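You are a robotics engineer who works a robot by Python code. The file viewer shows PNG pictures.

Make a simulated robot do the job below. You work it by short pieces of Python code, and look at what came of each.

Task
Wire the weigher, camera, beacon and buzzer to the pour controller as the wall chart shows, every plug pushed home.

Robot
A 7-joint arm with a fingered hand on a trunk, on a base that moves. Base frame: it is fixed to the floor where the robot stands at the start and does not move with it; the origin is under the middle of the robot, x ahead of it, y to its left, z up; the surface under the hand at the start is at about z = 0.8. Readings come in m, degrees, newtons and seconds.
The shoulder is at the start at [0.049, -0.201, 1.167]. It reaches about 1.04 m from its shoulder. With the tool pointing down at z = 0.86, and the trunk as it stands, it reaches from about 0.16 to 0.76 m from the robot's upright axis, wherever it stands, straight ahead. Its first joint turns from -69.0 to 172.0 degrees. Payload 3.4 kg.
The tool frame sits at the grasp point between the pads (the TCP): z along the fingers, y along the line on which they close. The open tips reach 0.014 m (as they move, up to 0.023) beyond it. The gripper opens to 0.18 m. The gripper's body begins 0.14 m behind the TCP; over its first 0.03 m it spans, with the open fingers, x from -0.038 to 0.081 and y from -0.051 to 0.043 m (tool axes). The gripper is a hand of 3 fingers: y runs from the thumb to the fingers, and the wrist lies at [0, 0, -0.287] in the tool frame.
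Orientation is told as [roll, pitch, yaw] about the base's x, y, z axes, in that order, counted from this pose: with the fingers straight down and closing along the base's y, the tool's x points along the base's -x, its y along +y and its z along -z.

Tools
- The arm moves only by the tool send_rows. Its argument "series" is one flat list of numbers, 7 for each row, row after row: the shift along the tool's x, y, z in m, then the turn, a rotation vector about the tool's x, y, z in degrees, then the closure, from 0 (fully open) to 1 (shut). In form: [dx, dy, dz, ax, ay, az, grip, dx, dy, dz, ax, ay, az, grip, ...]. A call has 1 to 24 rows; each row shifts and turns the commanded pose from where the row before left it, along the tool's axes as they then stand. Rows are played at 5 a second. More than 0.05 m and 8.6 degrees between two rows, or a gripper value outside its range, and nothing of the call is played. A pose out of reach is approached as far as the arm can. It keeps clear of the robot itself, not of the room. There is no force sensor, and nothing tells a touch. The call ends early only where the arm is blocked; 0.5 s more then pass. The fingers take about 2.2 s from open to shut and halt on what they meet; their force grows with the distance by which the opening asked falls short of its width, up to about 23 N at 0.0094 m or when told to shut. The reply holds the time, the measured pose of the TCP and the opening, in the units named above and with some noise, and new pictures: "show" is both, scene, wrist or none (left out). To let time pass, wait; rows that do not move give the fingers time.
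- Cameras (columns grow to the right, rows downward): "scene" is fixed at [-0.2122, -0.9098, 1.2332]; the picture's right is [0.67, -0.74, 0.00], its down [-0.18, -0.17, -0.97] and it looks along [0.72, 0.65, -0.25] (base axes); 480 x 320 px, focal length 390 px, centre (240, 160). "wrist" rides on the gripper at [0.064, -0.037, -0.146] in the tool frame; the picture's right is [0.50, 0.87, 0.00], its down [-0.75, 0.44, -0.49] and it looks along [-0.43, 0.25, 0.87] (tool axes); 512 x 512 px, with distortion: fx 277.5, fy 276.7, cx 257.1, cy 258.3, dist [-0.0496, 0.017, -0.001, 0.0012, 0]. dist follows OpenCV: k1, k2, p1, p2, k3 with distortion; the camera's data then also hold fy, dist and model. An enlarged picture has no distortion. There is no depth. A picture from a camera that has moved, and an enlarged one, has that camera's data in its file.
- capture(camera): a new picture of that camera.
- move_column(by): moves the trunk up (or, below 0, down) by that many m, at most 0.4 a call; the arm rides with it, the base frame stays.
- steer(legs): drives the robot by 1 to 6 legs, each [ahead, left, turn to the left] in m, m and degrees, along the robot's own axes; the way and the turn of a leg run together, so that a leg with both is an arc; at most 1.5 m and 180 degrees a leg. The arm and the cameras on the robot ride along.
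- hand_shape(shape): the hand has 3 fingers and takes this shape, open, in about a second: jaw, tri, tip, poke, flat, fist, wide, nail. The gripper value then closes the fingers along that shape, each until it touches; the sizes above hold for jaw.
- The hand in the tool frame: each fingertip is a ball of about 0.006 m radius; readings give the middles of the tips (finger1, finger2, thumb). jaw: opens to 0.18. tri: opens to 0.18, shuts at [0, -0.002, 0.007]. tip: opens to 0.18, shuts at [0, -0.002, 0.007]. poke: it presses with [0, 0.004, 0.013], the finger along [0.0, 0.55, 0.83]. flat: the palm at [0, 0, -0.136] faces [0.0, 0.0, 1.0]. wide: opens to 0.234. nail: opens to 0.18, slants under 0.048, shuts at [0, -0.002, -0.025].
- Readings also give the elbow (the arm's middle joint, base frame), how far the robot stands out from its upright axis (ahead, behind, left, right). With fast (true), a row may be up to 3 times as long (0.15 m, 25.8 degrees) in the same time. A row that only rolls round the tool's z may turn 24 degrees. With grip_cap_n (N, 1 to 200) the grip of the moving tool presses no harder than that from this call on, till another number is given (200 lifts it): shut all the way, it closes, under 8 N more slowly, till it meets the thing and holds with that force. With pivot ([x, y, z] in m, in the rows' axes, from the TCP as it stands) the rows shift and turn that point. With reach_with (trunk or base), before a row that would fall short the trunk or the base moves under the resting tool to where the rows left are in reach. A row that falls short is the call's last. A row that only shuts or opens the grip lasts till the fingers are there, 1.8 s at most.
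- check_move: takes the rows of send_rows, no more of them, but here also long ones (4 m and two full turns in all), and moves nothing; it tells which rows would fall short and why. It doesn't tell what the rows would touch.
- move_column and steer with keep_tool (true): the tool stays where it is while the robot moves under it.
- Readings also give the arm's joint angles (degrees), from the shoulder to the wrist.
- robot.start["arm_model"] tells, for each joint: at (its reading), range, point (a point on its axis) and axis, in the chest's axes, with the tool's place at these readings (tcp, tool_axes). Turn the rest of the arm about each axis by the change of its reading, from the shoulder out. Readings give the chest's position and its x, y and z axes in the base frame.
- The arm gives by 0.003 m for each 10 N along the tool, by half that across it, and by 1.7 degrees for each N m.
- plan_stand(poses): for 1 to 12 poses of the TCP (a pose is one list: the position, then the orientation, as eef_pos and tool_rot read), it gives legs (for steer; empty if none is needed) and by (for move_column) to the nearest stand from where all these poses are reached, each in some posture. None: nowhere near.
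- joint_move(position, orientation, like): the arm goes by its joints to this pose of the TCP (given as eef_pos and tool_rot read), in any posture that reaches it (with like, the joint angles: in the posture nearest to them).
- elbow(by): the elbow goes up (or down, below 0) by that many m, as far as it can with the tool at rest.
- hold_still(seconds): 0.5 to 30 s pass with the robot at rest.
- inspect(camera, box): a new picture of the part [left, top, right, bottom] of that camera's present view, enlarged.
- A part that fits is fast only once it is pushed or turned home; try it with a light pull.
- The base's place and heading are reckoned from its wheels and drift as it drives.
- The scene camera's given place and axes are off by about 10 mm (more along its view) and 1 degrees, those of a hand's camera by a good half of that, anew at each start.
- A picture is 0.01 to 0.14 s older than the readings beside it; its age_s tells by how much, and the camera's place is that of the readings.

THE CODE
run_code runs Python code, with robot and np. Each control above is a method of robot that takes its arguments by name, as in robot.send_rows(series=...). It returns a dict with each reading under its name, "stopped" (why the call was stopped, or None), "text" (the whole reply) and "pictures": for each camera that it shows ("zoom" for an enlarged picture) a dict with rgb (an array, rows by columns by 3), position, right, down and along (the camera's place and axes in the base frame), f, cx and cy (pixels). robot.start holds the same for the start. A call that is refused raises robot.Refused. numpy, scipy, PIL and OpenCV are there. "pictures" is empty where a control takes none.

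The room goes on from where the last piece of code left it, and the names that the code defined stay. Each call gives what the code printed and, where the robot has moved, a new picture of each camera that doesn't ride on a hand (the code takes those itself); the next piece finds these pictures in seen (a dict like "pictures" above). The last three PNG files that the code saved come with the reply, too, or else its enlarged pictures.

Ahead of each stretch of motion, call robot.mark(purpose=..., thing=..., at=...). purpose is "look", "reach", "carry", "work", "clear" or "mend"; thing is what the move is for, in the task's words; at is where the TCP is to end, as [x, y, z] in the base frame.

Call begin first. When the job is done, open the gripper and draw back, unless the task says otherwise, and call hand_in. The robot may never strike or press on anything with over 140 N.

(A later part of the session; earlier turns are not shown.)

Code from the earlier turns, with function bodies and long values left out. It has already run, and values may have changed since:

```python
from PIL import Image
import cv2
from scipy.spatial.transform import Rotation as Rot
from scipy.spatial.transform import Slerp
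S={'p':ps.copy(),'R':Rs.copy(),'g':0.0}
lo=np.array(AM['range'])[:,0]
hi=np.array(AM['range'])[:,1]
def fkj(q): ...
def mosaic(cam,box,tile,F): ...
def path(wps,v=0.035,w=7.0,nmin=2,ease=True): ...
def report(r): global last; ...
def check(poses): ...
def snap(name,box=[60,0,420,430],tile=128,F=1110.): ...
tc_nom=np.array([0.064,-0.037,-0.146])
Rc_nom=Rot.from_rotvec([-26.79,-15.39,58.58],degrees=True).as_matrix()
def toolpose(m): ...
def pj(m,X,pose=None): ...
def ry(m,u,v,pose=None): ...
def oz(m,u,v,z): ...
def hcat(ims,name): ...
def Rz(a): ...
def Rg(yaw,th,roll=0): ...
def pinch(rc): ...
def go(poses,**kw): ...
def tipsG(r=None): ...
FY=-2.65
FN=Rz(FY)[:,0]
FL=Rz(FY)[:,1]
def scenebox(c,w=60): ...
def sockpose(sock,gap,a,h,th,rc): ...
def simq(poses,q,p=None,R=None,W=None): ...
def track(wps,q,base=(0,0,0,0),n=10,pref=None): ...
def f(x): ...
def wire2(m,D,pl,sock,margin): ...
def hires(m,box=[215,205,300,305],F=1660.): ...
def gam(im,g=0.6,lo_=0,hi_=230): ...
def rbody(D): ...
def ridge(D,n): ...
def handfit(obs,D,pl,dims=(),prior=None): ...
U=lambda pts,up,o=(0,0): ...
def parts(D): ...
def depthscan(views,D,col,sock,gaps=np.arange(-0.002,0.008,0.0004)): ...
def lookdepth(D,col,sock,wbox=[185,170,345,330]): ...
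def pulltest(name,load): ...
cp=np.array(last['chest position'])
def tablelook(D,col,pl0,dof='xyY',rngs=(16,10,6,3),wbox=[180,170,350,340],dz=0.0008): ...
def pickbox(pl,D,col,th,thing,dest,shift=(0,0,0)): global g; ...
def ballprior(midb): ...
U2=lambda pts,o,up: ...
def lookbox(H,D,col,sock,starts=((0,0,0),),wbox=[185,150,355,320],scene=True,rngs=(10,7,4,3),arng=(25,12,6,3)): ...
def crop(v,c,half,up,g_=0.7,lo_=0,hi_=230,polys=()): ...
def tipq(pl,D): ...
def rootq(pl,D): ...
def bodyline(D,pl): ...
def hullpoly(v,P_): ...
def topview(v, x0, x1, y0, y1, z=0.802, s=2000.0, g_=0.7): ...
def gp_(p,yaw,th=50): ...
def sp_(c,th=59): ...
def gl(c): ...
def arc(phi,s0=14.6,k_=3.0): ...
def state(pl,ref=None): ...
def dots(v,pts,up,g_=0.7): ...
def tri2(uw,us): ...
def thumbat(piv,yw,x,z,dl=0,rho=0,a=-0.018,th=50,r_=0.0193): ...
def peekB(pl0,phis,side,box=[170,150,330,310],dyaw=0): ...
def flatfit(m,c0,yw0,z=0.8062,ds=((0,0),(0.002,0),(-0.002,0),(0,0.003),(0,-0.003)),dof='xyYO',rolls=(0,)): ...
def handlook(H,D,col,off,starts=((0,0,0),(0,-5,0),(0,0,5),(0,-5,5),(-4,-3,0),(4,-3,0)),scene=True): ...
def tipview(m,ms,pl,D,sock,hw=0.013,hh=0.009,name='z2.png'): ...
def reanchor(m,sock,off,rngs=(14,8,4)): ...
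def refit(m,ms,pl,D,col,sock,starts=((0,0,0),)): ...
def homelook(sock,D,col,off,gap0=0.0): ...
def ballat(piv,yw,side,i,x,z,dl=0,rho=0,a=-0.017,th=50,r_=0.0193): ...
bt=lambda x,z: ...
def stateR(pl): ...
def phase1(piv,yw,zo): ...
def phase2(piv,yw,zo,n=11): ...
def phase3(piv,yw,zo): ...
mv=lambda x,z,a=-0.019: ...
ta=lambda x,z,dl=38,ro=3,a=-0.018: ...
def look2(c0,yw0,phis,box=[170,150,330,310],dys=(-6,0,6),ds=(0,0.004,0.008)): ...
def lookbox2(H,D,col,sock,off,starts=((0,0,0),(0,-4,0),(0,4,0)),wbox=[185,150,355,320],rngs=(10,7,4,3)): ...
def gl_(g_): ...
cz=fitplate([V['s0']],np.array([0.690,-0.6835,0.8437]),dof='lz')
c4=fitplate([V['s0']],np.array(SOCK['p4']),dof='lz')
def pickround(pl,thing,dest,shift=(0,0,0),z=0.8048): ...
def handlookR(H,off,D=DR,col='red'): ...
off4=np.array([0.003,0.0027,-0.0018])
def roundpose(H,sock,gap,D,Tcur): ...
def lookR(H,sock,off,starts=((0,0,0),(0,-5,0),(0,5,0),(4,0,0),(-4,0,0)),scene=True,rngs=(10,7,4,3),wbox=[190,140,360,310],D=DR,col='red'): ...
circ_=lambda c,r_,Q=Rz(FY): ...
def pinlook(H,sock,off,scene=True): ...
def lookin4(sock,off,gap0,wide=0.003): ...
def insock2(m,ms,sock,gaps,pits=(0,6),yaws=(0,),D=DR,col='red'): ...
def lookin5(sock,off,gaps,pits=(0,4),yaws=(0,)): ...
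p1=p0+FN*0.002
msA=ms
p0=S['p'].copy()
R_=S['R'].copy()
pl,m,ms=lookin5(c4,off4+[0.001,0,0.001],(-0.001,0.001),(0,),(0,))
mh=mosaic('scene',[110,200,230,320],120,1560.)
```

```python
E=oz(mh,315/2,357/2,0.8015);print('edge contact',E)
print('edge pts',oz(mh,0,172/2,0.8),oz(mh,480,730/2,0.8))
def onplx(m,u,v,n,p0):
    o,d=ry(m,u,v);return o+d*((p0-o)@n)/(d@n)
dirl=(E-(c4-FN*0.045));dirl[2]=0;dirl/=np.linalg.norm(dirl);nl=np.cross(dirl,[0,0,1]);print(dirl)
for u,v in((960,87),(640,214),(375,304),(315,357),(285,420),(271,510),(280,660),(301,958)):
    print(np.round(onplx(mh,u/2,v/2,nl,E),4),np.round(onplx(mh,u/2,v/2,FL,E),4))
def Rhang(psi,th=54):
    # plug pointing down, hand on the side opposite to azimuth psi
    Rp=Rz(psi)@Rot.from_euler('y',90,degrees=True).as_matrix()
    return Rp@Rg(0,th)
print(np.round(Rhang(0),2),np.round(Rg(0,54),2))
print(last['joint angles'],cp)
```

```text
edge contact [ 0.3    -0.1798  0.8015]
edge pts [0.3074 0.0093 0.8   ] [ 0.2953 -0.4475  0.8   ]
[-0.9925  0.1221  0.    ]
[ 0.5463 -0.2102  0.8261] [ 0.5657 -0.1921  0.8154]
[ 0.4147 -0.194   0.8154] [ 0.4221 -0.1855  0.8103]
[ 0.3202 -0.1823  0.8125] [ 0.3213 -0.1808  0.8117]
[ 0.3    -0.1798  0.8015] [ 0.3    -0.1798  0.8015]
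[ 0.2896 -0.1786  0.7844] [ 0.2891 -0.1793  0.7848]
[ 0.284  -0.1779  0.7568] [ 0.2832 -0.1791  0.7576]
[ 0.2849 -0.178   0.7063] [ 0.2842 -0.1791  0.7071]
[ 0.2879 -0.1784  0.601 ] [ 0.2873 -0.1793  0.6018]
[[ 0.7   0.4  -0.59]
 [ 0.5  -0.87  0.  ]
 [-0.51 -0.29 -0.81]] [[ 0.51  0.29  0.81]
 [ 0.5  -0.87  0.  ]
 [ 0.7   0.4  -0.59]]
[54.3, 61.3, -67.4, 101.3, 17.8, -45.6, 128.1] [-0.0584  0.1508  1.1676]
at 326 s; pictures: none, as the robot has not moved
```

```python
PA=np.array([0.288,-0.179,0.326])
def hangpose(c,psi,th=54,rc=0.0125):
    T=Rhang(psi,th);up=-Rz(psi)@[1,0,0];return c-up*0.0046-T@pinch(rc),T
q0=np.array(last['joint angles'])
for base in ((0,0,0,0),(-0.015,-0.26,0,0)):
  for psi in (45,75,105):
    print('base',base,'psi',psi)
    gp,gR=hangpose(PA,psi);back=-gR[:,2];up=-Rz(psi)@[1,0,0]
    Rmid=Slerp([0,1],Rot.from_matrix([S['R'],gR]))([0.35,0.75]).as_matrix()
    b=np.array(base[:3])
    tp,tR=sockpose(cz,0.04,-0.025,-0.0045,54,0.0125)
    W=[('back',np.array([0.58,-0.23,0.92])+b,S['R']),('edge',[0.27,-0.42,0.90],Rmid[0]),('down',[0.22,-0.38,0.65],Rmid[1]),('pre',gp+up*0.06+back*0.06,gR),('grasp',gp,gR),
       ('out',[0.22,-0.36,0.55],gR),('up',[0.22,-0.48,0.85],Rmid[1]),('over',[0.42,-0.6,0.92],Rmid[0]),('buzzer',tp,tR)]
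    track(W[:5] if base[1]==0 else W,q0,np.array(base,float))
```

```text
base (0, 0, 0, 0) psi 45
   back     [ 47.  77. -59. 124.  21. -53. 131.] err 0.000 sv 0.092 [ 0.04 -0.42  1.09]
   edge     [ 30. 134. -62. 136.  83. -21.  72.] err 0.000 sv 0.037 [-0.13 -0.35  1.39]
   down     [ 10.  89. -48. 123.  56. -70.  72.] err 0.000 sv 0.044 [-0.02 -0.43  1.14]
   pre      [ 34.  23. -74.  54.  42. -87.  56.] err 0.000 sv 0.076 [ 0.14 -0.17  0.85]
   grasp    [  44.    3. -117.   17.   84.  -67.   47.] err 0.006 sv 0.005 [ 0.19 -0.06  0.86]
base (0, 0, 0, 0) psi 75
   back     [ 47.  77. -59. 124.  21. -53. 131.] err 0.000 sv 0.092 [ 0.04 -0.42  1.09]
   edge     [ 23. 137. -67. 136.  58.  -7.  82.] err 0.000 sv 0.046 [-0.11 -0.33  1.42]
   down     [  2.  93. -51. 128.  37. -63.  65.] err 0.000 sv 0.050 [-0.02 -0.43  1.16]
   pre      [ 26.  26. -74.  67.  20. -87.  41.] err 0.000 sv 0.098 [ 0.09 -0.19  0.83]
   grasp    [ 28.  16. -77.  48.  22. -78.  41.] err 0.000 sv 0.075 [ 0.11 -0.12  0.82]
base (0, 0, 0, 0) psi 105
   back     [ 47.  77. -59. 124.  21. -53. 131.] err 0.000 sv 0.092 [ 0.04 -0.42  1.09]
   edge     [ 30. 135. -77. 133.  28.  -2.  93.] err 0.000 sv 0.056 [-0.14 -0.34  1.4 ]
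   down     [  1.  98. -62. 129.  12. -51.  63.] err 0.000 sv 0.064 [-0.03 -0.43  1.19]
   pre      [ 18.  32. -75.  76.   1. -79.  25.] err 0.000 sv 0.088 [ 0.04 -0.22  0.83]
   grasp    [ 19.  24. -77.  62.  -0. -73.  28.] err 0.000 sv 0.119 [ 0.05 -0.18  0.81]
base (-0.015, -0.26, 0, 0) psi 45
   back     [ 47.  77. -59. 124.  21. -53. 131.] err 0.000 sv 0.092 [ 0.03 -0.68  1.09]
   edge     [ 49. 112. -60. 144.  52. -65. 118.] err 0.257 sv 0.085 [-0.13 -0.68  1.26]
   down     [  41.   60.  -78.  135.   50. -100.  102.] err 0.255 sv 0.090 [ 0.08 -0.62  0.99]
   pre      [  45.  -15. -113.   17.   78.  -79.   62.] err 0.006 sv 0.006 [ 0.17 -0.2   0.88]
   grasp    [  46.  -16. -124.   17.   90.  -76.   63.] err 0.056 sv 0.005 [ 0.17 -0.19  0.88]
   out      [  -2.  -23. -108.    2.  101.  -81.  -80.] err 1.046 sv 0.005 [-0.11 -0.13  0.83]
   up       [ -66.  -23. -123.    2.   74.  -32. -172.] err 1.421 sv 0.027 [-0.39 -0.13  1.07]
   over     [  37.  -23.  -51.    2.  157. -115. -172.] err 1.622 sv 0.025 [ 0.13 -0.14  0.88]
   buzzer   [  89.    1.   -8.   15.   88. -115. -172.] err 1.230 sv 0.002 [ 0.33 -0.31  1.14]
base (-0.015, -0.26, 0, 0) psi 75
   back     [ 47.  77. -59. 124.  21. -53. 131.] err 0.000 sv 0.092 [ 0.03 -0.68  1.09]
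   edge     [ 45. 118. -63. 144.  42. -59. 111.] err 0.292 sv 0.082 [-0.14 -0.66  1.29]
   down     [  35.   57.  -79.  138.   33. -105.   83.] err 0.306 sv 0.084 [ 0.06 -0.62  0.96]
   pre      [  42.   -6. -107.   43.   50.  -85.   57.] err 0.000 sv 0.050 [ 0.16 -0.24  0.86]
   grasp    [  42.  -20. -146.   18.   90.  -70.   51.] err 0.031 sv 0.003 [ 0.15 -0.17  0.87]
   out      [ -32.  -23. -131.    2.   87. -115. -172.] err 1.422 sv 0.008 [-0.28 -0.14  0.9 ]
   up       [ -61.  -23.  -87.    2.  103.  -54. -172.] err 1.586 sv 0.030 [-0.37 -0.13  1.03]
   over     [  63.  -18.   -5.   21.  106. -115. -167.] err 1.478 sv 0.009 [ 0.27 -0.18  1.01]
   buzzer   [  75.   80.  -97.   95.   24.  -21. -172.] err 1.142 sv 0.010 [ 0.03 -0.68  1.13]
base (-0.015, -0.26, 0, 0) psi 105
   back     [ 47.  77. -59. 124.  21. -53. 131.] err 0.000 sv 0.092 [ 0.03 -0.68  1.09]
   edge     [ 39. 125. -68. 144.  25. -50. 109.] err 0.314 sv 0.076 [-0.16 -0.64  1.33]
   down     [  16.   56.  -70.  140.    8. -104.   56.] err 0.337 sv 0.078 [-0.01 -0.61  0.93]
   pre      [ 31.   2. -95.  56.  15. -89.  37.] err 0.000 sv 0.092 [ 0.1  -0.29  0.82]
   grasp    [ 28. -12. -99.  28.  17. -74.  36.] err 0.000 sv 0.032 [ 0.08 -0.2   0.82]
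   out      [  28.   40.  -90.  116.   11. -111.   38.] err 0.000 sv 0.075 [ 0.06 -0.53  0.87]
   up       [ 45.  98. -69. 144.  44. -93.  56.] err 0.207 sv 0.109 [-0.06 -0.69  1.19]
   over     [ 60. 101. -64. 131.  64. -54.  66.] err 0.185 sv 0.089 [-0.09 -0.69  1.2 ]
   buzzer   [ 54.  78. -69.  92.  41. -23. 107.] err 0.000 sv 0.047 [ 0.03 -0.68  1.1 ]
at 326 s; pictures: none, as the robot has not moved
```

```python
def dtable(P_):
    P_=np.atleast_2d(P_);dx=np.maximum(0,(0.3025+0.0265*(P_[:,1]+0.18))-P_[:,0]);dz=np.maximum(0,np.maximum(P_[:,2]-0.8,0.768-P_[:,2]));return np.hypot(dx,dz)
def dlead(P_):
    P_=np.atleast_2d(P_);dz=np.maximum(0,np.maximum(P_[:,2]-0.8,0.27-P_[:,2]));return np.sqrt((P_[:,0]-0.287)**2+(P_[:,1]+0.179)**2+dz**2)
def clear_(q):
    p,R,pts,J=fkj(q);t=np.linspace(0,1,8)[:,None];wr=p-R[:,2]*0.287
    parts_={'upper':(pts[1]+(pts[3]-pts[1])*t,0.06),'fore':(pts[3]+(wr-pts[3])*t,0.085),'hand':(wr+R[:,2]*0.14*t,0.06),'cam':(p+R@[0.064,-0.037,-0.16],0.035),
       'fing':(np.array([p+R@(Rz(a_)@[r_,0,z_]) for a_ in(30,150,270) for r_,z_ in((0.03,0.005),(0.07,-0.04),(0.06,-0.09))]),0.013)}
    dt={k:dtable(v).min()-r_ for k,(v,r_) in parts_.items()};dl={k:dlead(v).min()-r_ for k,(v,r_) in parts_.items()}
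    return min(dt.items(),key=lambda x:x[1]),min(dl.items(),key=lambda x:x[1]),np.linalg.svd(J)[1][-1],pts[3]
def showsim(poses,step=2,q=None):
    o=simq(poses,last['joint angles'] if q is None else q)
    for i,(q_,pts) in enumerate(o):
        if i%step==0 or i==len(o)-1:
            a,b,sv_,el=clear_(q_);print(i,np.round(poses[i][0],3),np.round(q_),'el',np.round(el,2),'tab %s %.3f lead %s %.3f sv %.3f'%(*a,*b,sv_))
    return o[-1][0]
psi=80;gp,gR=hangpose(PA,psi);up=-Rz(psi)@[1,0,0];back=-gR[:,2]
Rm_=Slerp([0,1],Rot.from_matrix([S['R'],gR]))([0.15,0.4,0.75]).as_matrix()
print('turn',np.degrees(Rot.from_matrix(gR@S['R'].T).magnitude()))
p0=S['p'];R_=S['R']
pre=gp+up*0.07+back*0.07
poses=path([(p0-FN*0.03+[0,0,0.012],R_,0.86),([0.56,-0.25,0.89],R_,0.82),([0.38,-0.33,0.89],Rm_[0],0.8),([0.23,-0.39,0.79],Rm_[1],0.8),([0.21,-0.37,0.58],Rm_[2],0.8),(pre,gR,0.8)],v=0.04)
q1=showsim(poses)
```

```text
turn 117.33211001825413
0 [ 0.671 -0.229  0.849] [ 54.  63. -67. 104.  18. -47. 128.] el [ 0.12 -0.38  1.04] tab fing 0.026 lead fore 0.161 sv 0.099
2 [ 0.61  -0.235  0.876] [ 51.  72. -66. 116.  17. -49. 133.] el [ 0.07 -0.41  1.07] tab fing 0.052 lead fore 0.176 sv 0.094
4 [ 0.538 -0.257  0.89 ] [ 46.  86. -66. 127.  14. -45. 140.] el [ 0.   -0.43  1.13] tab fing 0.067 lead hand 0.174 sv 0.077
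6 [ 0.464 -0.29   0.89 ] [ 43. 100. -70. 133.  12. -36. 141.] el [-0.06 -0.43  1.2 ] tab fing 0.066 lead fing 0.148 sv 0.060
8 [ 0.392 -0.325  0.89 ] [ 40. 114. -73. 136.  13. -25. 136.] el [-0.11 -0.41  1.28] tab fing 0.065 lead fing 0.121 sv 0.058
10 [ 0.318 -0.356  0.873] [ 36. 125. -78. 137.  11. -15. 128.] el [-0.14 -0.38  1.33] tab fing 0.047 lead fing 0.137 sv 0.067
12 [ 0.249 -0.384  0.822] [ 33. 126. -86. 134.   5. -12. 121.] el [-0.14 -0.38  1.35] tab fing 0.029 lead fing 0.178 sv 0.071
14 [ 0.225 -0.39   0.766] [ 19. 122. -79. 133.   5. -18. 115.] el [-0.08 -0.39  1.34] tab fing 0.028 lead fing 0.151 sv 0.066
16 [ 0.216 -0.385  0.694] [ -3. 114. -61. 131.  12. -31. 103.] el [-0.01 -0.41  1.29] tab fing 0.038 lead cam 0.130 sv 0.064
18 [ 0.211 -0.376  0.617] [-23.  96. -36. 126.  25. -51.  78.] el [-0.01 -0.43  1.17] tab hand 0.044 lead fore 0.097 sv 0.059
20 [ 0.212 -0.362  0.552] [-13.  70. -35. 117.  23. -73.  50.] el [-0.06 -0.4   1.02] tab fore 0.015 lead fore 0.027 sv 0.100
22 [ 0.226 -0.323  0.492] [ -1.  55. -45. 106.  16. -83.  41.] el [-0.05 -0.35  0.92] tab fore -0.015 lead fore -0.031 sv 0.140
24 [ 0.251 -0.265  0.436] [  9.  41. -54.  91.  11. -88.  36.] el [-0.   -0.28  0.86] tab fore 0.003 lead hand -0.036 sv 0.154
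26 [ 0.279 -0.206  0.393] [ 17.  28. -60.  74.   9. -89.  33.] el [ 0.04 -0.2   0.82] tab fore 0.024 lead fing -0.009 sv 0.132
27 [ 0.285 -0.194  0.385] [ 19.  25. -62.  70.   9. -89.  32.] el [ 0.05 -0.18  0.82] tab fore 0.026 lead fing -0.003 sv 0.124
at 326 s; pictures: none, as the robot has not moved
```

```python
def Rhang(psi,th=54):
    return Rz(psi+180)@Rot.from_euler('y',90,degrees=True).as_matrix()@Rg(0,th)
for psi in (-60,-20,40,80):
    gp,gR=hangpose(PA,psi);up=-Rz(psi)@[1,0,0];back=-gR[:,2]
    Rm_=Slerp([0,1],Rot.from_matrix([S['R'],gR]))([0.15,0.4,0.75]).as_matrix()
    print('psi',psi,'z',np.round(gR[:,2],2),'turn',np.degrees(Rot.from_matrix(gR@S['R'].T).magnitude()))
    pre=gp+up*0.07+back*0.07
    yy=-0.36 if psi>0 else -0.28
    poses=path([(p0-FN*0.03+[0,0,0.012],R_,0.86),([0.56,-0.25,0.89],R_,0.82),([0.38,-0.32,0.89],Rm_[0],0.8),([0.23,yy,0.79],Rm_[1],0.8),([0.2,(yy+pre[1])/2,0.58],Rm_[2],0.8),(pre,gR,0.8),(gp,gR,0.8)],v=0.04)
    q1=showsim(poses,3)
```

```text
psi -60 z [ 0.29 -0.51 -0.81] turn 141.77047156790323
0 [ 0.671 -0.229  0.849] [ 54.  63. -67. 104.  18. -47. 128.] el [ 0.12 -0.38  1.04] tab fing 0.026 lead fore 0.161 sv 0.099
3 [ 0.573 -0.246  0.889] [ 49.  79. -66. 122.  16. -48. 137.] el [ 0.04 -0.42  1.1 ] tab fing 0.066 lead fore 0.183 sv 0.086
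6 [ 0.459 -0.296  0.89 ] [ 42. 102. -71. 132.   7. -33. 143.] el [-0.07 -0.43  1.21] tab fing 0.065 lead fing 0.143 sv 0.057
9 [ 0.352 -0.318  0.886] [ 41. 120. -80. 138.  -3. -19. 136.] el [-0.13 -0.4   1.3 ] tab fing 0.057 lead fing 0.109 sv 0.063
12 [ 0.251 -0.293  0.822] [ 38. 123. -94. 143. -20. -23. 126.] el [-0.14 -0.39  1.32] tab fing 0.032 lead fing 0.086 sv 0.064
15 [ 0.218 -0.26   0.745] [ 21. 110. -88. 145. -19. -42. 106.] el [-0.07 -0.42  1.27] tab fing 0.055 lead fing 0.043 sv 0.067
18 [ 0.204 -0.217  0.655] [ 13.  88. -83. 141. -10. -66.  78.] el [-0.03 -0.43  1.12] tab fing 0.068 lead fing 0.060 sv 0.093
21 [ 0.201 -0.167  0.557] [ 16.  64. -87. 128.  -7. -84.  54.] el [-0.   -0.38  0.97] tab hand 0.108 lead fing 0.028 sv 0.131
24 [ 0.215 -0.099  0.442] [ 21.  39. -94. 102.  -4. -91.  38.] el [ 0.04 -0.27  0.86] tab fore 0.110 lead fing 0.077 sv 0.171
27 [ 0.245 -0.094  0.361] [ 24.  29. -98.  79.  -1. -82.  32.] el [ 0.06 -0.2   0.83] tab fore 0.115 lead fing 0.070 sv 0.154
30 [ 0.286 -0.175  0.328] [ 26.  32. -97.  69.   0. -68.  31.] el [ 0.07 -0.22  0.84] tab fore 0.094 lead fing 0.011 sv 0.141
psi -20 z [ 0.55 -0.2  -0.81] turn 169.05121670336123
0 [ 0.672 -0.229  0.848] [ 54.  63. -67. 104.  18. -47. 128.] el [ 0.12 -0.38  1.04] tab fing 0.025 lead fore 0.161 sv 0.099
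3 [ 0.58  -0.244  0.887] [ 49.  78. -66. 121.  17. -49. 136.] el [ 0.04 -0.42  1.1 ] tab fing 0.064 lead fore 0.183 sv 0.088
6 [ 0.472 -0.288  0.89 ] [ 42. 100. -71. 131.   3. -34. 145.] el [-0.06 -0.43  1.2 ] tab fing 0.064 lead fing 0.148 sv 0.057
9 [ 0.373 -0.32   0.89 ] [ 48. 117. -87. 132. -21. -17. 147.] el [-0.14 -0.41  1.27] tab fing 0.060 lead fing 0.111 sv 0.055
12 [ 0.286 -0.305  0.854] [  57.  124. -103.  134.  -42.  -11.  140.] el [-0.19 -0.39  1.28] tab fing 0.032 lead fing 0.108 sv 0.054
15 [ 0.231 -0.281  0.794] [  55.  121. -113.  134.  -57.  -17.  130.] el [-0.19 -0.39  1.27] tab fing 0.039 lead fing 0.071 sv 0.045
18 [ 0.217 -0.26   0.733] [  43.  110. -112.  132.  -55.  -30.  111.] el [-0.12 -0.42  1.24] tab fing 0.051 lead fing 0.066 sv 0.056
21 [ 0.209 -0.237  0.663] [  36.   97. -113.  129.  -48.  -42.   87.] el [-0.06 -0.43  1.17] tab fing 0.057 lead fing 0.069 sv 0.072
24 [ 0.201 -0.212  0.586] [  33.   83. -115.  122.  -41.  -53.   63.] el [-0.02 -0.43  1.09] tab fing 0.110 lead fing 0.045 sv 0.092
27 [ 0.189 -0.174  0.493] [  32.   65. -118.  111.  -35.  -65.   41.] el [ 0.03 -0.38  0.99] tab hand 0.185 lead fing 0.061 sv 0.116
30 [ 0.18  -0.141  0.4  ] [  29.   49. -121.   94.  -30.  -69.   30.] el [ 0.05 -0.32  0.91] tab fore 0.174 lead fing 0.090 sv 0.130
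33 [ 0.24  -0.16   0.342] [  31.   42. -121.   77.  -27.  -58.   31.] el [ 0.07 -0.29  0.89] tab fore 0.140 lead fing 0.028 sv 0.114
35 [ 0.284 -0.177  0.328] [  33.   41. -120.   71.  -26.  -51.   32.] el [ 0.09 -0.28  0.88] tab fore 0.114 lead fing 0.012 sv 0.102
psi 40 z [ 0.45  0.38 -0.81] turn 149.26120768197106
0 [ 0.672 -0.229  0.849] [ 54.  63. -67. 104.  18. -47. 128.] el [ 0.12 -0.38  1.04] tab fing 0.025 lead fore 0.161 sv 0.099
3 [ 0.579 -0.244  0.888] [ 49.  78. -66. 122.  16. -48. 135.] el [ 0.04 -0.42  1.1 ] tab fing 0.064 lead fore 0.183 sv 0.087
6 [ 0.47  -0.284  0.89 ] [ 42.  98. -70. 133.   7. -40. 157.] el [-0.05 -0.43  1.19] tab fing 0.065 lead hand 0.156 sv 0.064
9 [ 0.368 -0.324  0.889] [ 47. 116. -83. 140.   2. -30. 178.] el [-0.13 -0.41  1.27] tab fing 0.061 lead fing 0.131 sv 0.062
12 [ 0.272 -0.351  0.842] [  57.  125. -103.  140.   -2.  -20.  191.] el [-0.2  -0.38  1.28] tab fing 0.036 lead fing 0.120 sv 0.068
15 [ 0.225 -0.359  0.773] [  64.  123. -116.  135.    1.  -17.  200.] el [-0.21 -0.39  1.25] tab fing 0.042 lead fing 0.120 sv 0.067
18 [ 0.209 -0.343  0.699] [  74.  117. -130.  130.    5.  -16.  211.] el [-0.19 -0.4   1.2 ] tab fing 0.050 lead fing 0.117 sv 0.062
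21 [ 0.201 -0.316  0.613] [  95.  111. -154.  120.    8.  -13.  225.] el [-0.17 -0.41  1.14] tab cam 0.083 lead fing 0.114 sv 0.064
24 [ 0.2   -0.292  0.512] [ 132.  110. -192.  105.   20.   -4.  234.] el [-0.14 -0.41  1.06] tab fore 0.138 lead fing 0.111 sv 0.078
27 [ 0.199 -0.263  0.403] [ 167.  117. -232.   84.   33.   10.  241.] el [-0.09 -0.38  0.97] tab fore 0.174 lead fing 0.093 sv 0.047
30 [ 0.248 -0.208  0.341] [ 182.  128. -245.   71.   33.   10.  245.] el [-0.04 -0.33  0.9 ] tab fore 0.161 lead fing 0.024 sv 0.050
32 [ 0.284 -0.182  0.328] [ 188.  132. -249.   67.   33.    8.  246.] el [-0.02 -0.31  0.89] tab fore 0.138 lead fing 0.009 sv 0.050
psi 80 z [ 0.1   0.58 -0.81] turn 123.75937551345388
0 [ 0.671 -0.229  0.849] [ 54.  63. -67. 104.  18. -47. 128.] el [ 0.12 -0.38  1.04] tab fing 0.026 lead fore 0.161 sv 0.099
3 [ 0.576 -0.245  0.888] [ 49.  79. -66. 122.  16. -48. 136.] el [ 0.04 -0.42  1.1 ] tab fing 0.065 lead fore 0.183 sv 0.086
6 [ 0.465 -0.286  0.89 ] [ 43.  99. -69. 134.  10. -39. 153.] el [-0.05 -0.43  1.2 ] tab fing 0.066 lead fing 0.157 sv 0.064
9 [ 0.358 -0.327  0.887] [ 44. 118. -78. 141.  15. -27. 163.] el [-0.13 -0.4   1.29] tab fing 0.061 lead fing 0.126 sv 0.062
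12 [ 0.25  -0.357  0.821] [ 45. 125. -92. 139.  19. -16. 169.] el [-0.17 -0.38  1.32] tab fing 0.029 lead fing 0.119 sv 0.063
15 [ 0.216 -0.355  0.735] [ 35. 117. -90. 132.  33. -12. 174.] el [-0.11 -0.41  1.29] tab fing 0.043 lead fing 0.115 sv 0.047
18 [ 0.202 -0.336  0.631] [  9. 104. -71. 122.  58.  -7. 169.] el [-0.04 -0.43  1.23] tab cam 0.028 lead fing 0.111 sv 0.020
21 [ 0.211 -0.319  0.521] [ -3.  83. -45.  98. 112. -30. 130.] el [-0.03 -0.43  1.09] tab fore 0.041 lead fing 0.108 sv 0.056
24 [ 0.259 -0.301  0.407] [ 14.  54. -42.  56. 113. -56. 122.] el [ 0.02 -0.35  0.93] tab fore 0.040 lead fing 0.095 sv 0.061
27 [ 0.283 -0.228  0.341] [ 22.  39. -44.  40. 109. -56. 119.] el [ 0.07 -0.28  0.87] tab fore 0.055 lead fing 0.024 sv 0.037
29 [ 0.287 -0.184  0.328] [ 20.  38. -46.  46. 107. -51. 124.] el [ 0.06 -0.27  0.87] tab fore 0.061 lead fing 0.009 sv 0.045
at 326 s; pictures: none, as the robot has not moved
```

```python
def Rt(yaw,th,roll): return Rg(yaw,th)@Rz(roll)
def hangpose(c,psi,th=53,rc=0.0148,h=-0.0025):
    T=Rhang(psi,th);up=-Rz(psi)@[1,0,0];return c+up*h-T@pinch(rc),T
psi=-25;gp,gR=hangpose(PA,psi);up=-Rz(psi)@[1,0,0];back=-gR[:,2]
print(np.round(Rt(psi,37,180)-gR,3), np.round(Rt(FY,55,0)-R_,2))
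pre=gp+up*0.075+back*0.05;print(pre)
for sg in (1,-1):
    poses=path([(p0-FN*0.028+[0,0,0.008],R_,0.86),([0.56,-0.25,0.89],Rt(-5,52,sg*5),0.84),([0.38,-0.32,0.895],Rt(-15,45,sg*30),0.82),([0.225,-0.32,0.80],Rt(-25,40,sg*65),0.8),([0.185,-0.24,0.59],Rt(-27,37,sg*125),0.78),(pre,gR,0.76)],v=0.04)
    print('sg',sg);q1=showsim(poses,3);print(check(poses))
```

```text
[[ 0. -0.  0.]
 [-0.  0.  0.]
 [ 0. -0.  0.]] [[-0.02  0.02  0.  ]
 [ 0.02  0.01  0.02]
 [ 0.    0.    0.  ]]
[ 0.1857 -0.1313  0.3672]
sg 1
0 [ 0.671 -0.229  0.847] [ 54.  63. -67. 104.  18. -47. 129.] el [ 0.12 -0.38  1.04] tab fing 0.024 lead fore 0.159 sv 0.098
3 [ 0.574 -0.246  0.888] [ 50.  78. -65. 123.  21. -51. 136.] el [ 0.04 -0.42  1.1 ] tab fing 0.064 lead fore 0.193 sv 0.090
6 [ 0.459 -0.295  0.894] [ 45.  99. -68. 136.  19. -46. 161.] el [-0.05 -0.43  1.19] tab fing 0.066 lead hand 0.168 sv 0.072
9 [ 0.357 -0.32   0.893] [ 49. 113. -80. 146.  14. -45. 188.] el [-0.12 -0.41  1.26] tab fing 0.062 lead fing 0.147 sv 0.069
12 [ 0.268 -0.32   0.849] [  56.  119. -103.  151.   -3.  -46.  213.] el [-0.17 -0.4   1.26] tab fing 0.045 lead fing 0.112 sv 0.071
15 [ 0.221 -0.319  0.79 ] [  64.  117. -124.  147.  -16.  -49.  237.] el [-0.18 -0.4   1.23] tab fing 0.039 lead fing 0.098 sv 0.077
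18 [ 0.201 -0.301  0.725] [  73.  109. -141.  142.  -25.  -55.  265.] el [-0.15 -0.42  1.18] tab fing 0.049 lead fing 0.094 sv 0.083
21 [ 0.188 -0.268  0.65 ] [  77.   90. -157.  134.  -32.  -67.  304.] el [-0.04 -0.43  1.13] tab fing 0.074 lead fing 0.095 sv 0.075
24 [ 0.185 -0.232  0.572] [  64.   69. -154.  124.  -29.  -76.  341.] el [ 0.07 -0.4   1.06] tab fing 0.136 lead fing 0.083 sv 0.105
27 [ 0.185 -0.193  0.488] [  50.   55. -144.  111.  -24.  -78.  368.] el [ 0.1  -0.36  0.98] tab fore 0.154 lead fing 0.073 sv 0.134
30 [ 0.185 -0.148  0.398] [  39.   43. -135.   94.  -21.  -75.  391.] el [ 0.1  -0.3   0.91] tab fore 0.136 lead fing 0.082 sv 0.144
32 [ 0.186 -0.131  0.367] [  35.   39. -132.   87.  -21.  -73.  399.] el [ 0.09 -0.27  0.88] tab fore 0.137 lead fing 0.087 sv 0.142
would fall short: row 6, 7, 8, 9, 10, 11, 12, 13, 14, 15, 16, 17 (row 6: joint 4, 7 at its end (1 is at the shoulder); short by 0.052 m and 12.0 degrees; another posture of the arm reaches the last pose; with reach_with the robot looks for a place from which the rows are in reach)
sg -1
0 [ 0.671 -0.229  0.847] [ 54.  63. -67. 104.  18. -47. 129.] el [ 0.12 -0.38  1.04] tab fing 0.024 lead fore 0.159 sv 0.098
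3 [ 0.576 -0.245  0.887] [ 52.  78. -67. 122.  21. -50. 129.] el [ 0.04 -0.42  1.1 ] tab fing 0.063 lead fore 0.192 sv 0.090
6 [ 0.467 -0.292  0.894] [ 48.  97. -70. 135.  21. -47. 127.] el [-0.05 -0.43  1.19] tab fing 0.067 lead fing 0.149 sv 0.073
9 [ 0.359 -0.32   0.892] [ 45. 114. -77. 145.  13. -43. 122.] el [-0.12 -0.41  1.27] tab fing 0.062 lead fing 0.108 sv 0.069
12 [ 0.245 -0.32   0.827] [  42.  119. -100.  148.  -16.  -45.  121.] el [-0.14 -0.4   1.29] tab fing 0.036 lead fing 0.110 sv 0.073
15 [ 0.21  -0.314  0.757] [  35.  110. -105.  144.  -27.  -54.  110.] el [-0.1  -0.42  1.25] tab fing 0.056 lead fing 0.073 sv 0.082
18 [ 0.193 -0.285  0.684] [  29.   96. -108.  137.  -31.  -63.   94.] el [-0.06 -0.44  1.17] tab fing 0.079 lead fing 0.082 sv 0.097
21 [ 0.185 -0.248  0.608] [  27.   82. -110.  129.  -32.  -69.   77.] el [-0.02 -0.43  1.08] tab fing 0.105 lead fing 0.091 sv 0.112
24 [ 0.185 -0.213  0.53 ] [  27.   69. -112.  117.  -31.  -72.   60.] el [ 0.01 -0.4   1.01] tab fing 0.159 lead fing 0.055 sv 0.124
27 [ 0.185 -0.174  0.45 ] [  28.   56. -116.  103.  -29.  -72.   45.] el [ 0.03 -0.35  0.94] tab fore 0.185 lead fing 0.062 sv 0.133
30 [ 0.186 -0.136  0.377] [  28.   44. -120.   88.  -26.  -71.   34.] el [ 0.05 -0.29  0.88] tab fore 0.169 lead fing 0.085 sv 0.136
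31 [ 0.186 -0.131  0.367] [  28.   42. -120.   86.  -25.  -70.   32.] el [ 0.06 -0.29  0.88] tab fore 0.166 lead fing 0.087 sv 0.136
every row is in reach
at 326 s; pictures: scene
```

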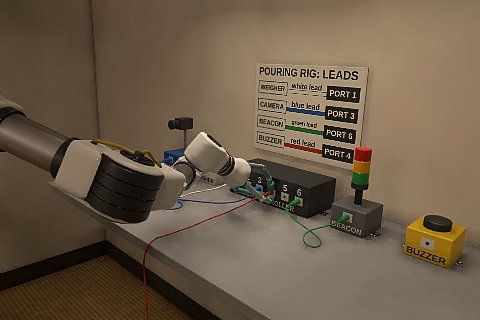

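```python
rel_=[(p0,R_,0.90),(p0-FN*0.004+[0,0,0.002],R_,0.87),(p0-FN*0.013+[0,0,0.007],R_,0.865)]
sv=dict(S);S.update(p=rel_[-1][0],g=0.865)
dn=path([(p0-FN*0.04+[0,0,0.025],R_,0.86),([0.56,-0.26,0.895],Rt(-6,53,-5),0.84),([0.38,-0.35,0.895],Rt(-15,46,-30),0.82),([0.225,-0.37,0.80],Rt(-22,40,-65),0.8),([0.185,-0.28,0.60],Rt(-25,37,-120),0.78),([0.183,-0.20,0.475],Rt(-25,37,-155),0.77)],v=0.042);S.update(sv)
q1=showsim(rel_+dn,3);print(len(dn),check(rel_+dn))
```

```text
0 [ 0.684 -0.23   0.844] [ 55.  61. -68. 101.  19. -46. 127.] el [ 0.12 -0.37  1.04] tab fing 0.021 lead fore 0.159 sv 0.098
3 [ 0.659 -0.228  0.859] [ 54.  65. -67. 107.  19. -48. 129.] el [ 0.11 -0.38  1.05] tab fing 0.036 lead fore 0.168 sv 0.099
6 [ 0.561 -0.26   0.895] [ 51.  82. -67. 124.  20. -50. 130.] el [ 0.03 -0.43  1.11] tab fing 0.070 lead hand 0.194 sv 0.087
9 [ 0.449 -0.322  0.895] [ 46. 102. -71. 135.  17. -42. 129.] el [-0.07 -0.43  1.21] tab fing 0.067 lead fing 0.148 sv 0.068
12 [ 0.335 -0.358  0.885] [ 44. 120. -83. 142.   5. -34. 123.] el [-0.14 -0.4   1.29] tab fing 0.054 lead fing 0.136 sv 0.068
15 [ 0.229 -0.37   0.808] [  47.  123. -106.  139.  -23.  -32.  118.] el [-0.17 -0.39  1.3 ] tab fing 0.036 lead fing 0.136 sv 0.070
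18 [ 0.203 -0.353  0.733] [  41.  112. -111.  135.  -32.  -42.  107.] el [-0.12 -0.42  1.25] tab fing 0.069 lead fing 0.110 sv 0.074
21 [ 0.189 -0.309  0.651] [  35.   96. -114.  129.  -35.  -55.   91.] el [-0.06 -0.43  1.17] tab fing 0.084 lead fing 0.104 sv 0.092
24 [ 0.184 -0.265  0.573] [  32.   80. -116.  121.  -34.  -64.   74.] el [-0.01 -0.42  1.08] tab fing 0.129 lead fing 0.099 sv 0.110
27 [ 0.183 -0.217  0.499] [  32.   66. -119.  111.  -32.  -70.   57.] el [ 0.02 -0.39  0.99] tab fing 0.185 lead fing 0.055 sv 0.125
29 [ 0.183 -0.2    0.475] [  32.   61. -120.  107.  -30.  -71.   52.] el [ 0.03 -0.37  0.97] tab fore 0.186 lead fing 0.054 sv 0.129
27 every row is in reach
at 326 s; pictures: scene
```

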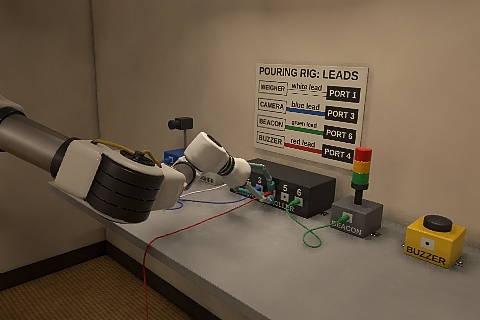

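```python
sv=dict(S);S.update(p=rel_[-1][0],g=0.865)
a_=path([(p0-FN*0.04+[0,0,0.025],R_,0.86),([0.57,-0.255,0.895],Rt(-6,53,-5),0.84)],v=0.04);S.update(sv)
robot.mark(purpose='clear',thing='red plug in port 4',at=[0.57,-0.255,0.895])
r=go(rel_+a_,grip_cap_n=6)
w=robot.capture(camera='wrist')['pictures']['wrist'];Image.fromarray(cv2.resize(w['rgb'],None,fx=2,fy=2,interpolation=cv2.INTER_CUBIC)).save('b.png')
ms=mosaic('scene',scenebox(c4-FN*0.01),60,2340.)
hcat([crop(ms,c4-FN*0.018,90,4.5,0.7,10,220,[(circ_(c4-FN*0.0302,0.0067),(255,255,0))])[0]],'z2.png')
```

```text
t 327.9 pos [0.5724, -0.2545, 0.8976] err mm [2.4 0.5 2.6] rot err [ 0.28 -0.21  0.03] w 0.0292 stopped None
  tips [[0.0173, 0.01, 0.0064], [-0.0177, 0.0096, 0.0074], [0.0002, -0.0206, 0.0072]] q [49.3, 79.7, -64.4, 123.4, 19.9, -50.7, 129.7] elbow [0.033, -0.4223, 1.1033] chest [-0.061, 0.1466, 1.1683]
at 328 s; pictures: scene, b.png, z2.png
```

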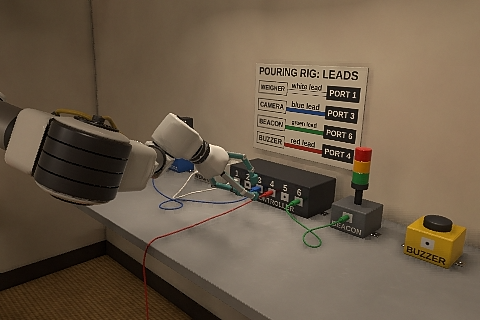

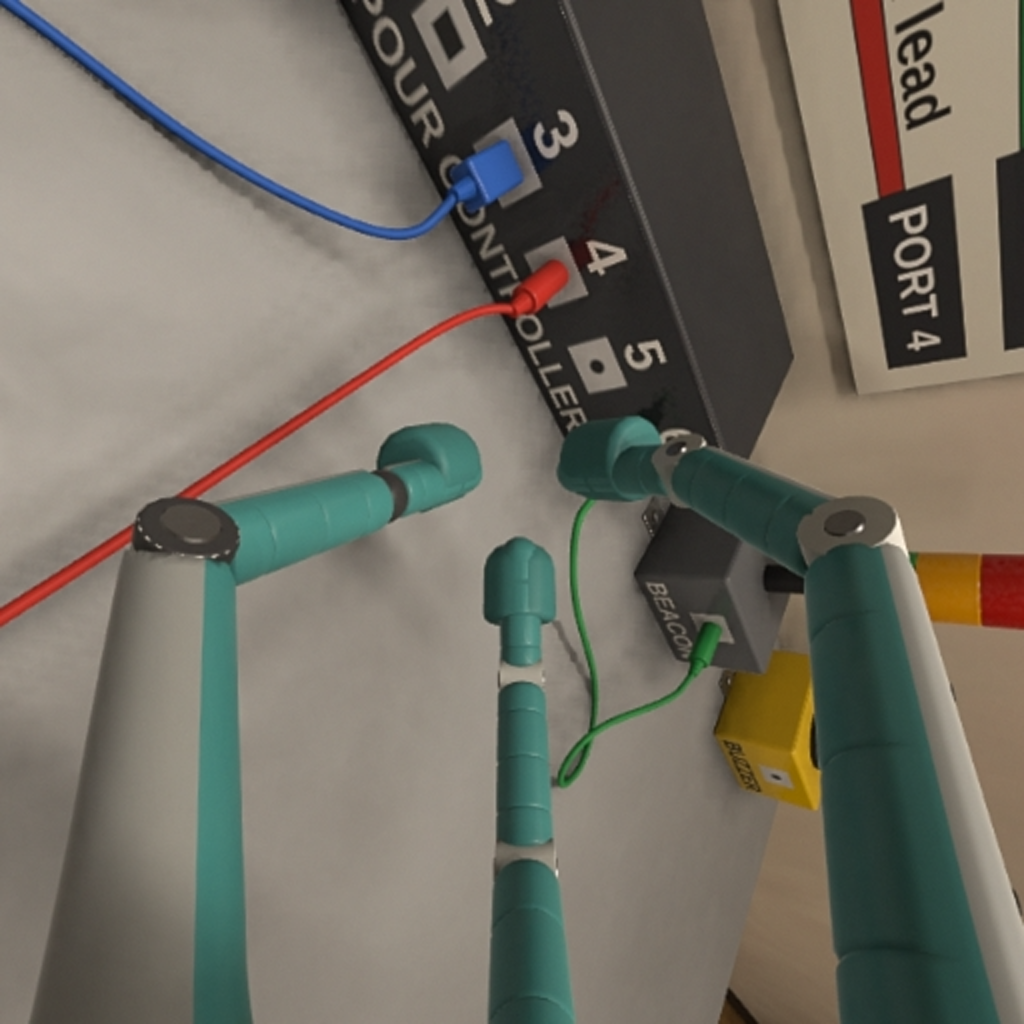

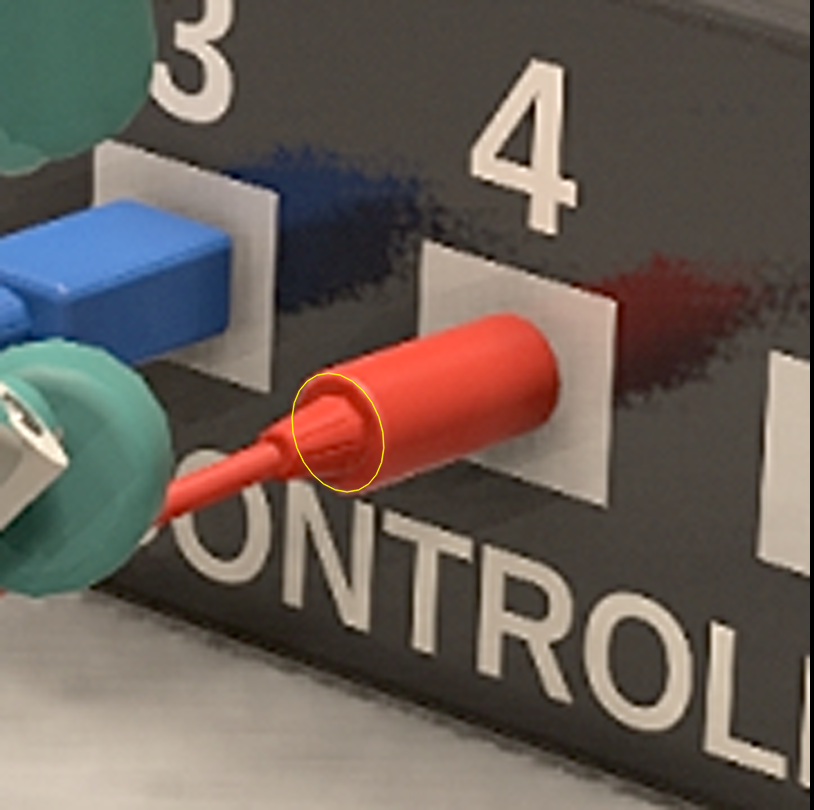

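```python
dn=path([([0.38,-0.35,0.895],Rt(-15,46,-30),0.82),([0.225,-0.37,0.80],Rt(-22,40,-65),0.8),([0.185,-0.28,0.60],Rt(-25,37,-120),0.78),([0.183,-0.20,0.475],Rt(-25,37,-155),0.77)],v=0.042)
q1=showsim(dn,3);print(len(dn))
robot.mark(purpose='mend',thing='fetch the red plug that dangles from the table edge',at=gp.tolist())
if len(dn)<=24:
    r=go(dn)
    w=robot.capture(camera='wrist')['pictures']['wrist'];Image.fromarray(cv2.resize(w['rgb'],None,fx=2,fy=2,interpolation=cv2.INTER_CUBIC)).save('b.png')
```

```text
0 [ 0.557 -0.264  0.895] [ 49.  82. -65. 125.  21. -50. 129.] el [ 0.02 -0.43  1.12] tab fing 0.069 lead hand 0.193 sv 0.086
3 [ 0.456 -0.323  0.895] [ 45. 101. -69. 134.  18. -42. 128.] el [-0.06 -0.43  1.21] tab fing 0.066 lead fing 0.152 sv 0.068
6 [ 0.342 -0.357  0.888] [ 43. 119. -81. 141.   5. -34. 125.] el [-0.14 -0.4   1.29] tab fing 0.056 lead fing 0.134 sv 0.067
9 [ 0.232 -0.37   0.812] [  46.  123. -105.  140.  -23.  -32.  120.] el [-0.17 -0.39  1.3 ] tab fing 0.036 lead fing 0.137 sv 0.070
12 [ 0.204 -0.354  0.735] [  39.  112. -109.  135.  -33.  -42.  108.] el [-0.12 -0.42  1.26] tab fing 0.069 lead fing 0.110 sv 0.074
15 [ 0.189 -0.311  0.653] [  33.   96. -112.  130.  -36.  -55.   92.] el [-0.06 -0.43  1.17] tab fing 0.084 lead fing 0.104 sv 0.092
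18 [ 0.184 -0.266  0.574] [  31.   81. -115.  121.  -35.  -64.   74.] el [-0.02 -0.42  1.08] tab fing 0.130 lead fing 0.100 sv 0.110
21 [ 0.183 -0.217  0.499] [  30.   66. -118.  111.  -32.  -70.   57.] el [ 0.02 -0.39  0.99] tab fing 0.186 lead fing 0.056 sv 0.124
23 [ 0.183 -0.2    0.475] [  30.   61. -119.  107.  -31.  -71.   51.] el [ 0.03 -0.37  0.97] tab fore 0.189 lead fing 0.055 sv 0.129
24
t 334.1 pos [0.1859, -0.2018, 0.4735] err mm [ 2.9 -1.8 -1.5] rot err [ 0.2   0.18 -0.06] w 0.0408 stopped None
  tips [[0.0226, 0.013, 0.0067], [-0.0223, 0.0129, 0.007], [0.0002, -0.0266, 0.0073]] q [32.2, 60.5, -121.1, 105.9, -30.2, -70.8, 52.4] elbow [0.0389, -0.3713, 0.9701] chest [-0.0616, 0.1475, 1.1688]
at 334 s; pictures: scene, b.png
```

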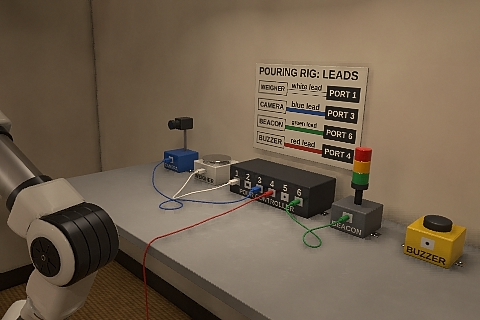

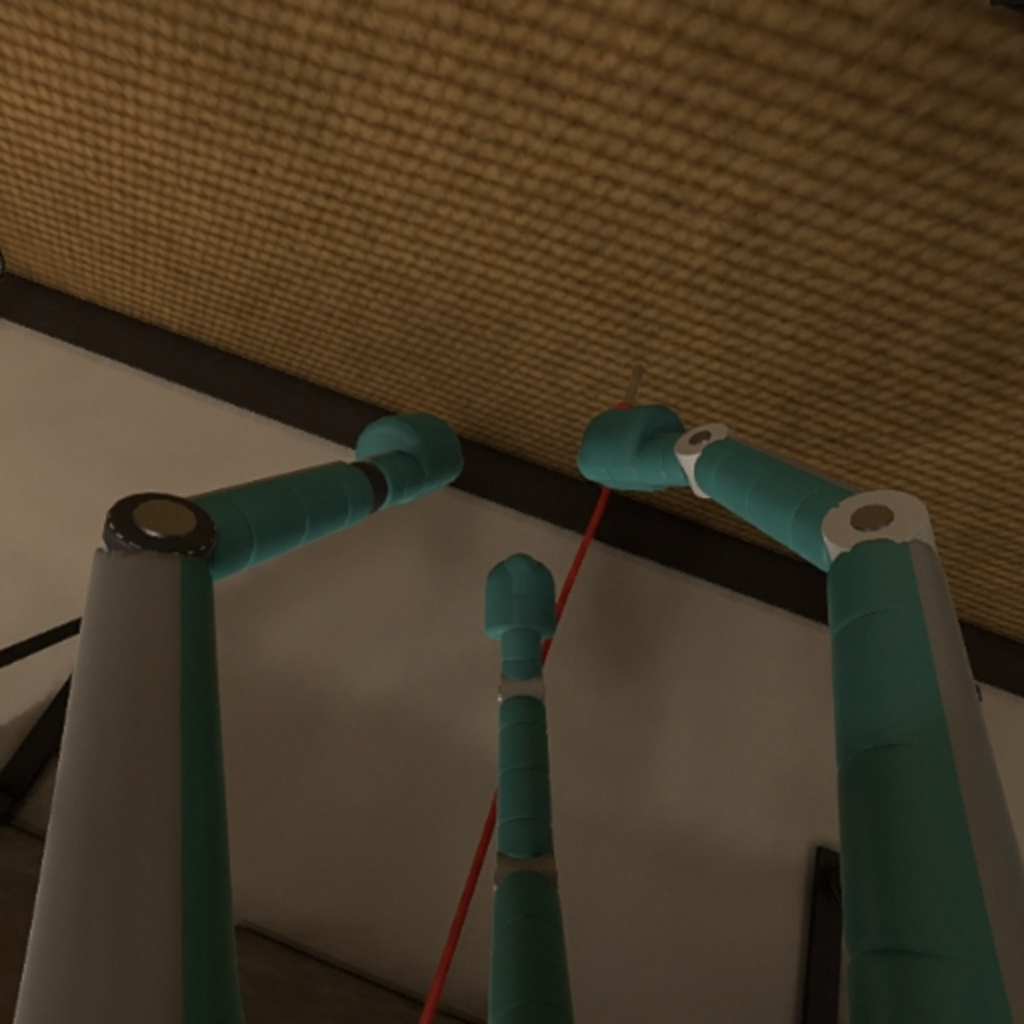

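```python
mh1=snap('h1',[260,160,380,300],128,1110.)
print('tool-cmd',np.round((toolpose(mh1)[0]-S['p'])*1000,1))
Rdown=lambda psi_:Rz(psi_+180)@Rot.from_euler('y',90,degrees=True).as_matrix()
plh=(np.array([0.288,-0.179,0.302]),Rdown(psi))
im=gam(mh1['rgb'].astype(float),0.6,5,150);im=cv2.resize(im,None,fx=2,fy=2,interpolation=cv2.INTER_CUBIC)
for X in (plh[0],plh[0]+plh[1][:,0]*0.0285,plh[0]-plh[1][:,0]*0.031,plh[0]-plh[1][:,0]*0.1):
    u=pj(mh1,X);print(u*2);cv2.circle(im,(int(u[0]*2),int(u[1]*2)),5,(255,255,0),1)
Image.fromarray(im).save('a.png');print(im.shape)
```

```text
tool-cmd [ 2.6 -0.2 -1.6]
[458.4144 208.0809]
[501.5414  78.955 ]
[407.4372 360.7111]
[275.5897 755.4739]
(1138, 1040, 3)
at 334 s; pictures: a.png
```

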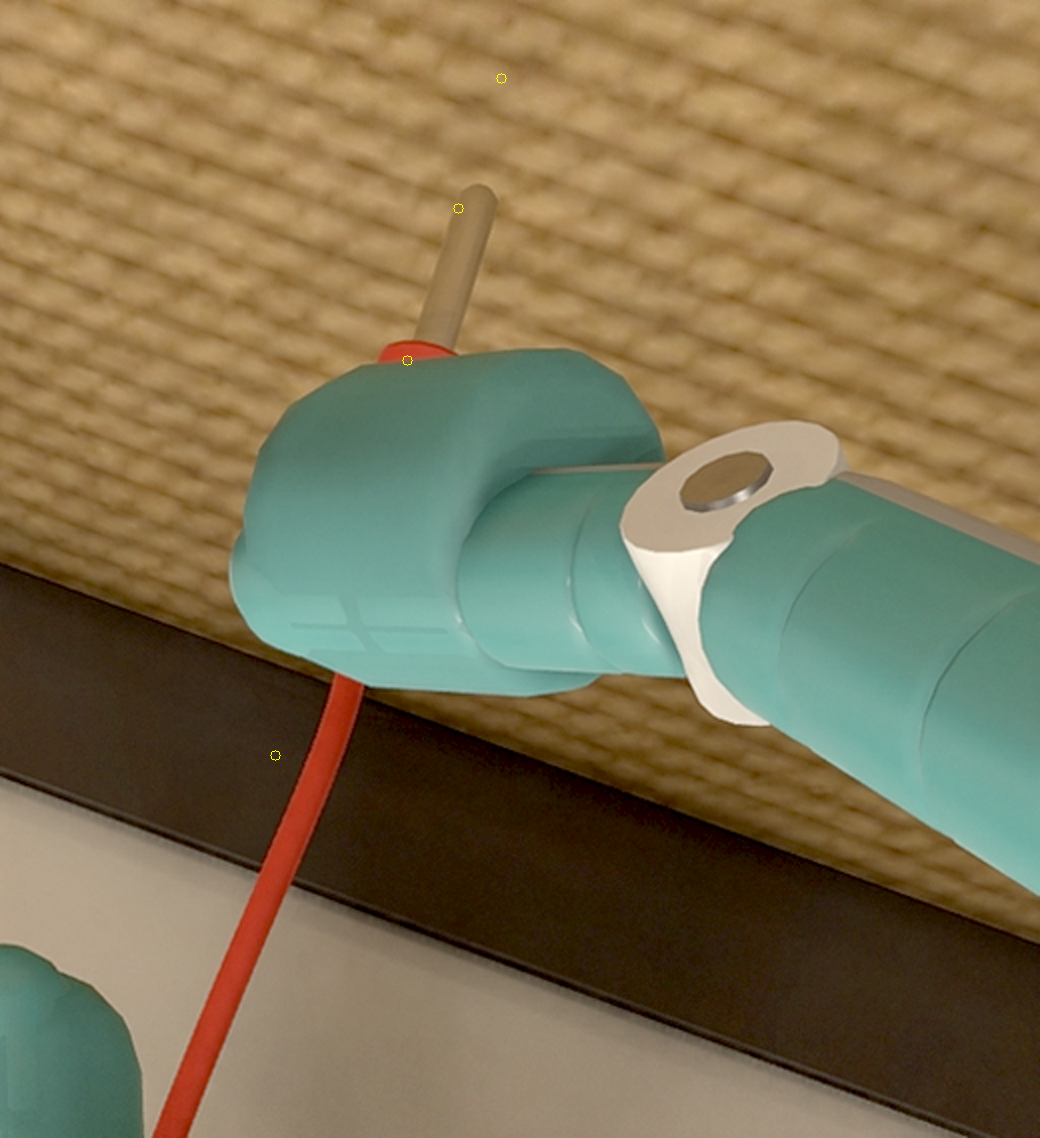

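```python
for u,v in((479,200),(430,375),(350,680),(172,1136)):
    print(onplx(mh1,u/2,v/2,np.array([1.,0,0]),np.array([0.288,0,0])))
PA=onplx(mh1,430/2,375/2,np.array([1.,0,0]),np.array([0.288,0,0]))+[0,0,0.024];print(PA)
gp,gR=hangpose(PA,psi)
def wpx(p,R,X):
    q=(np.asarray(X)-(p+R@tc_nom))@(R@Rc_nom);return np.round(np.stack([257.1+277.5*q[...,0]/q[...,2],258.3+276.7*q[...,1]/q[...,2]],-1))
for a_,b_,c_ in((0.075,0.05,0),(0.05,0.03,0),(0.05,0.0,0),(0.04,0.04,0),(0.02,0.06,0),(0.04,0.04,0.01),(0.04,0.04,-0.01)):
    pre=gp+up*a_+back*b_+Rz(psi)@[0,c_,0]
    print(a_,b_,c_,np.round(pre,3),wpx(pre,gR,[PA+[0,0,d] for d in(-0.052,-0.024,0.007,0.02)]).tolist())
```

```text
[ 0.288  -0.1765  0.2992]
[ 0.288  -0.1753  0.3342]
[ 0.288  -0.1729  0.3874]
[ 0.288  -0.1764  0.4555]
[ 0.288  -0.1753  0.3582]
0.075 0.05 0 [ 0.186 -0.128  0.399] [[229.0, 199.0], [213.0, 214.0], [193.0, 233.0], [184.0, 241.0]]
0.05 0.03 0 [ 0.219 -0.143  0.383] [[244.0, 200.0], [227.0, 218.0], [205.0, 239.0], [194.0, 249.0]]
0.05 0.0 0 [ 0.236 -0.151  0.36 ] [[242.0, 211.0], [223.0, 231.0], [198.0, 257.0], [186.0, 269.0]]
0.04 0.04 0 [ 0.223 -0.145  0.391] [[251.0, 195.0], [234.0, 212.0], [213.0, 233.0], [203.0, 243.0]]
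0.02 0.06 0 [ 0.23  -0.148  0.407] [[266.0, 184.0], [250.0, 200.0], [230.0, 220.0], [221.0, 229.0]]
0.04 0.04 0.01 [ 0.227 -0.136  0.391] [[246.0, 186.0], [228.0, 202.0], [206.0, 223.0], [196.0, 233.0]]
0.04 0.04 -0.01 [ 0.219 -0.154  0.391] [[257.0, 204.0], [240.0, 221.0], [220.0, 242.0], [211.0, 252.0]]
at 334 s; pictures: none, as the robot has not moved
```

```python
pre=gp+up*0.015+back*0.055+Rz(psi)@[0,-0.005,0];print(pre,wpx(pre,gR,[PA+[0,0,d] for d in(-0.052,-0.024,0.007,0.02)]).tolist())
poses=path([(pre,gR,0.77)],v=0.025);q1=showsim(poses,1)
robot.mark(purpose='reach',thing='dangling red plug',at=gp.tolist())
r=go(poses)
mh2=snap('h2',[200,160,330,290],130,1110.)
print('tool-cmd',np.round((toolpose(mh2)[0]-S['p'])*1000,1))
im=gam(mh2['rgb'].astype(float),0.6,5,150);im=cv2.resize(im,None,fx=2,fy=2,interpolation=cv2.INTER_CUBIC)
for d in(-0.0525,-0.024,0.007,0.02):
    u=pj(mh2,PA+[0,0,d]);print(u*2);cv2.circle(im,(int(u[0]*2),int(u[1]*2)),5,(255,255,0),1)
Image.fromarray(im).save('a.png')
```

```text
[ 0.2353 -0.1563  0.4034] [[272.0, 189.0], [257.0, 206.0], [237.0, 226.0], [228.0, 236.0]]
0 [ 0.187 -0.196  0.469] [  33.   59. -121.  105.  -30.  -71.   51.] el [ 0.04 -0.37  0.96] tab fore 0.180 lead fing 0.050 sv 0.130
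1 [ 0.196 -0.189  0.457] [  33.   57. -122.  103.  -28.  -70.   47.] el [ 0.05 -0.36  0.95] tab fore 0.171 lead fing 0.046 sv 0.131
2 [ 0.209 -0.178  0.439] [  35.   53. -123.   99.  -26.  -70.   41.] el [ 0.06 -0.34  0.94] tab fore 0.157 lead fing 0.038 sv 0.132
3 [ 0.222 -0.167  0.421] [  36.   50. -124.   95.  -24.  -69.   36.] el [ 0.08 -0.33  0.92] tab fore 0.144 lead fing 0.033 sv 0.132
4 [ 0.231 -0.16   0.409] [  36.   48. -124.   93.  -22.  -68.   33.] el [ 0.08 -0.31  0.92] tab fore 0.136 lead fing 0.034 sv 0.133
5 [ 0.235 -0.156  0.403] [  37.   46. -125.   91.  -22.  -68.   31.] el [ 0.09 -0.31  0.91] tab fore 0.132 lead fing 0.035 sv 0.133
t 335.8 pos [0.2377, -0.1582, 0.4049] err mm [ 2.4 -1.9  1.5] rot err [ 0.2   0.05 -0.04] w 0.0408 stopped None
  tips [[0.0226, 0.013, 0.0067], [-0.0223, 0.0129, 0.007], [0.0002, -0.0266, 0.0073]] q [35.7, 47.1, -123.1, 92.0, -22.2, -68.0, 29.8] elbow [0.0837, -0.3109, 0.9164] chest [-0.0612, 0.1482, 1.1671]
tool-cmd [ 1.1 -2.1  0.7]
[612.9476 298.263 ]
[489.8507 437.183 ]
[336.376  610.3857]
[264.8261 691.1328]
at 336 s; pictures: scene, a.png
```

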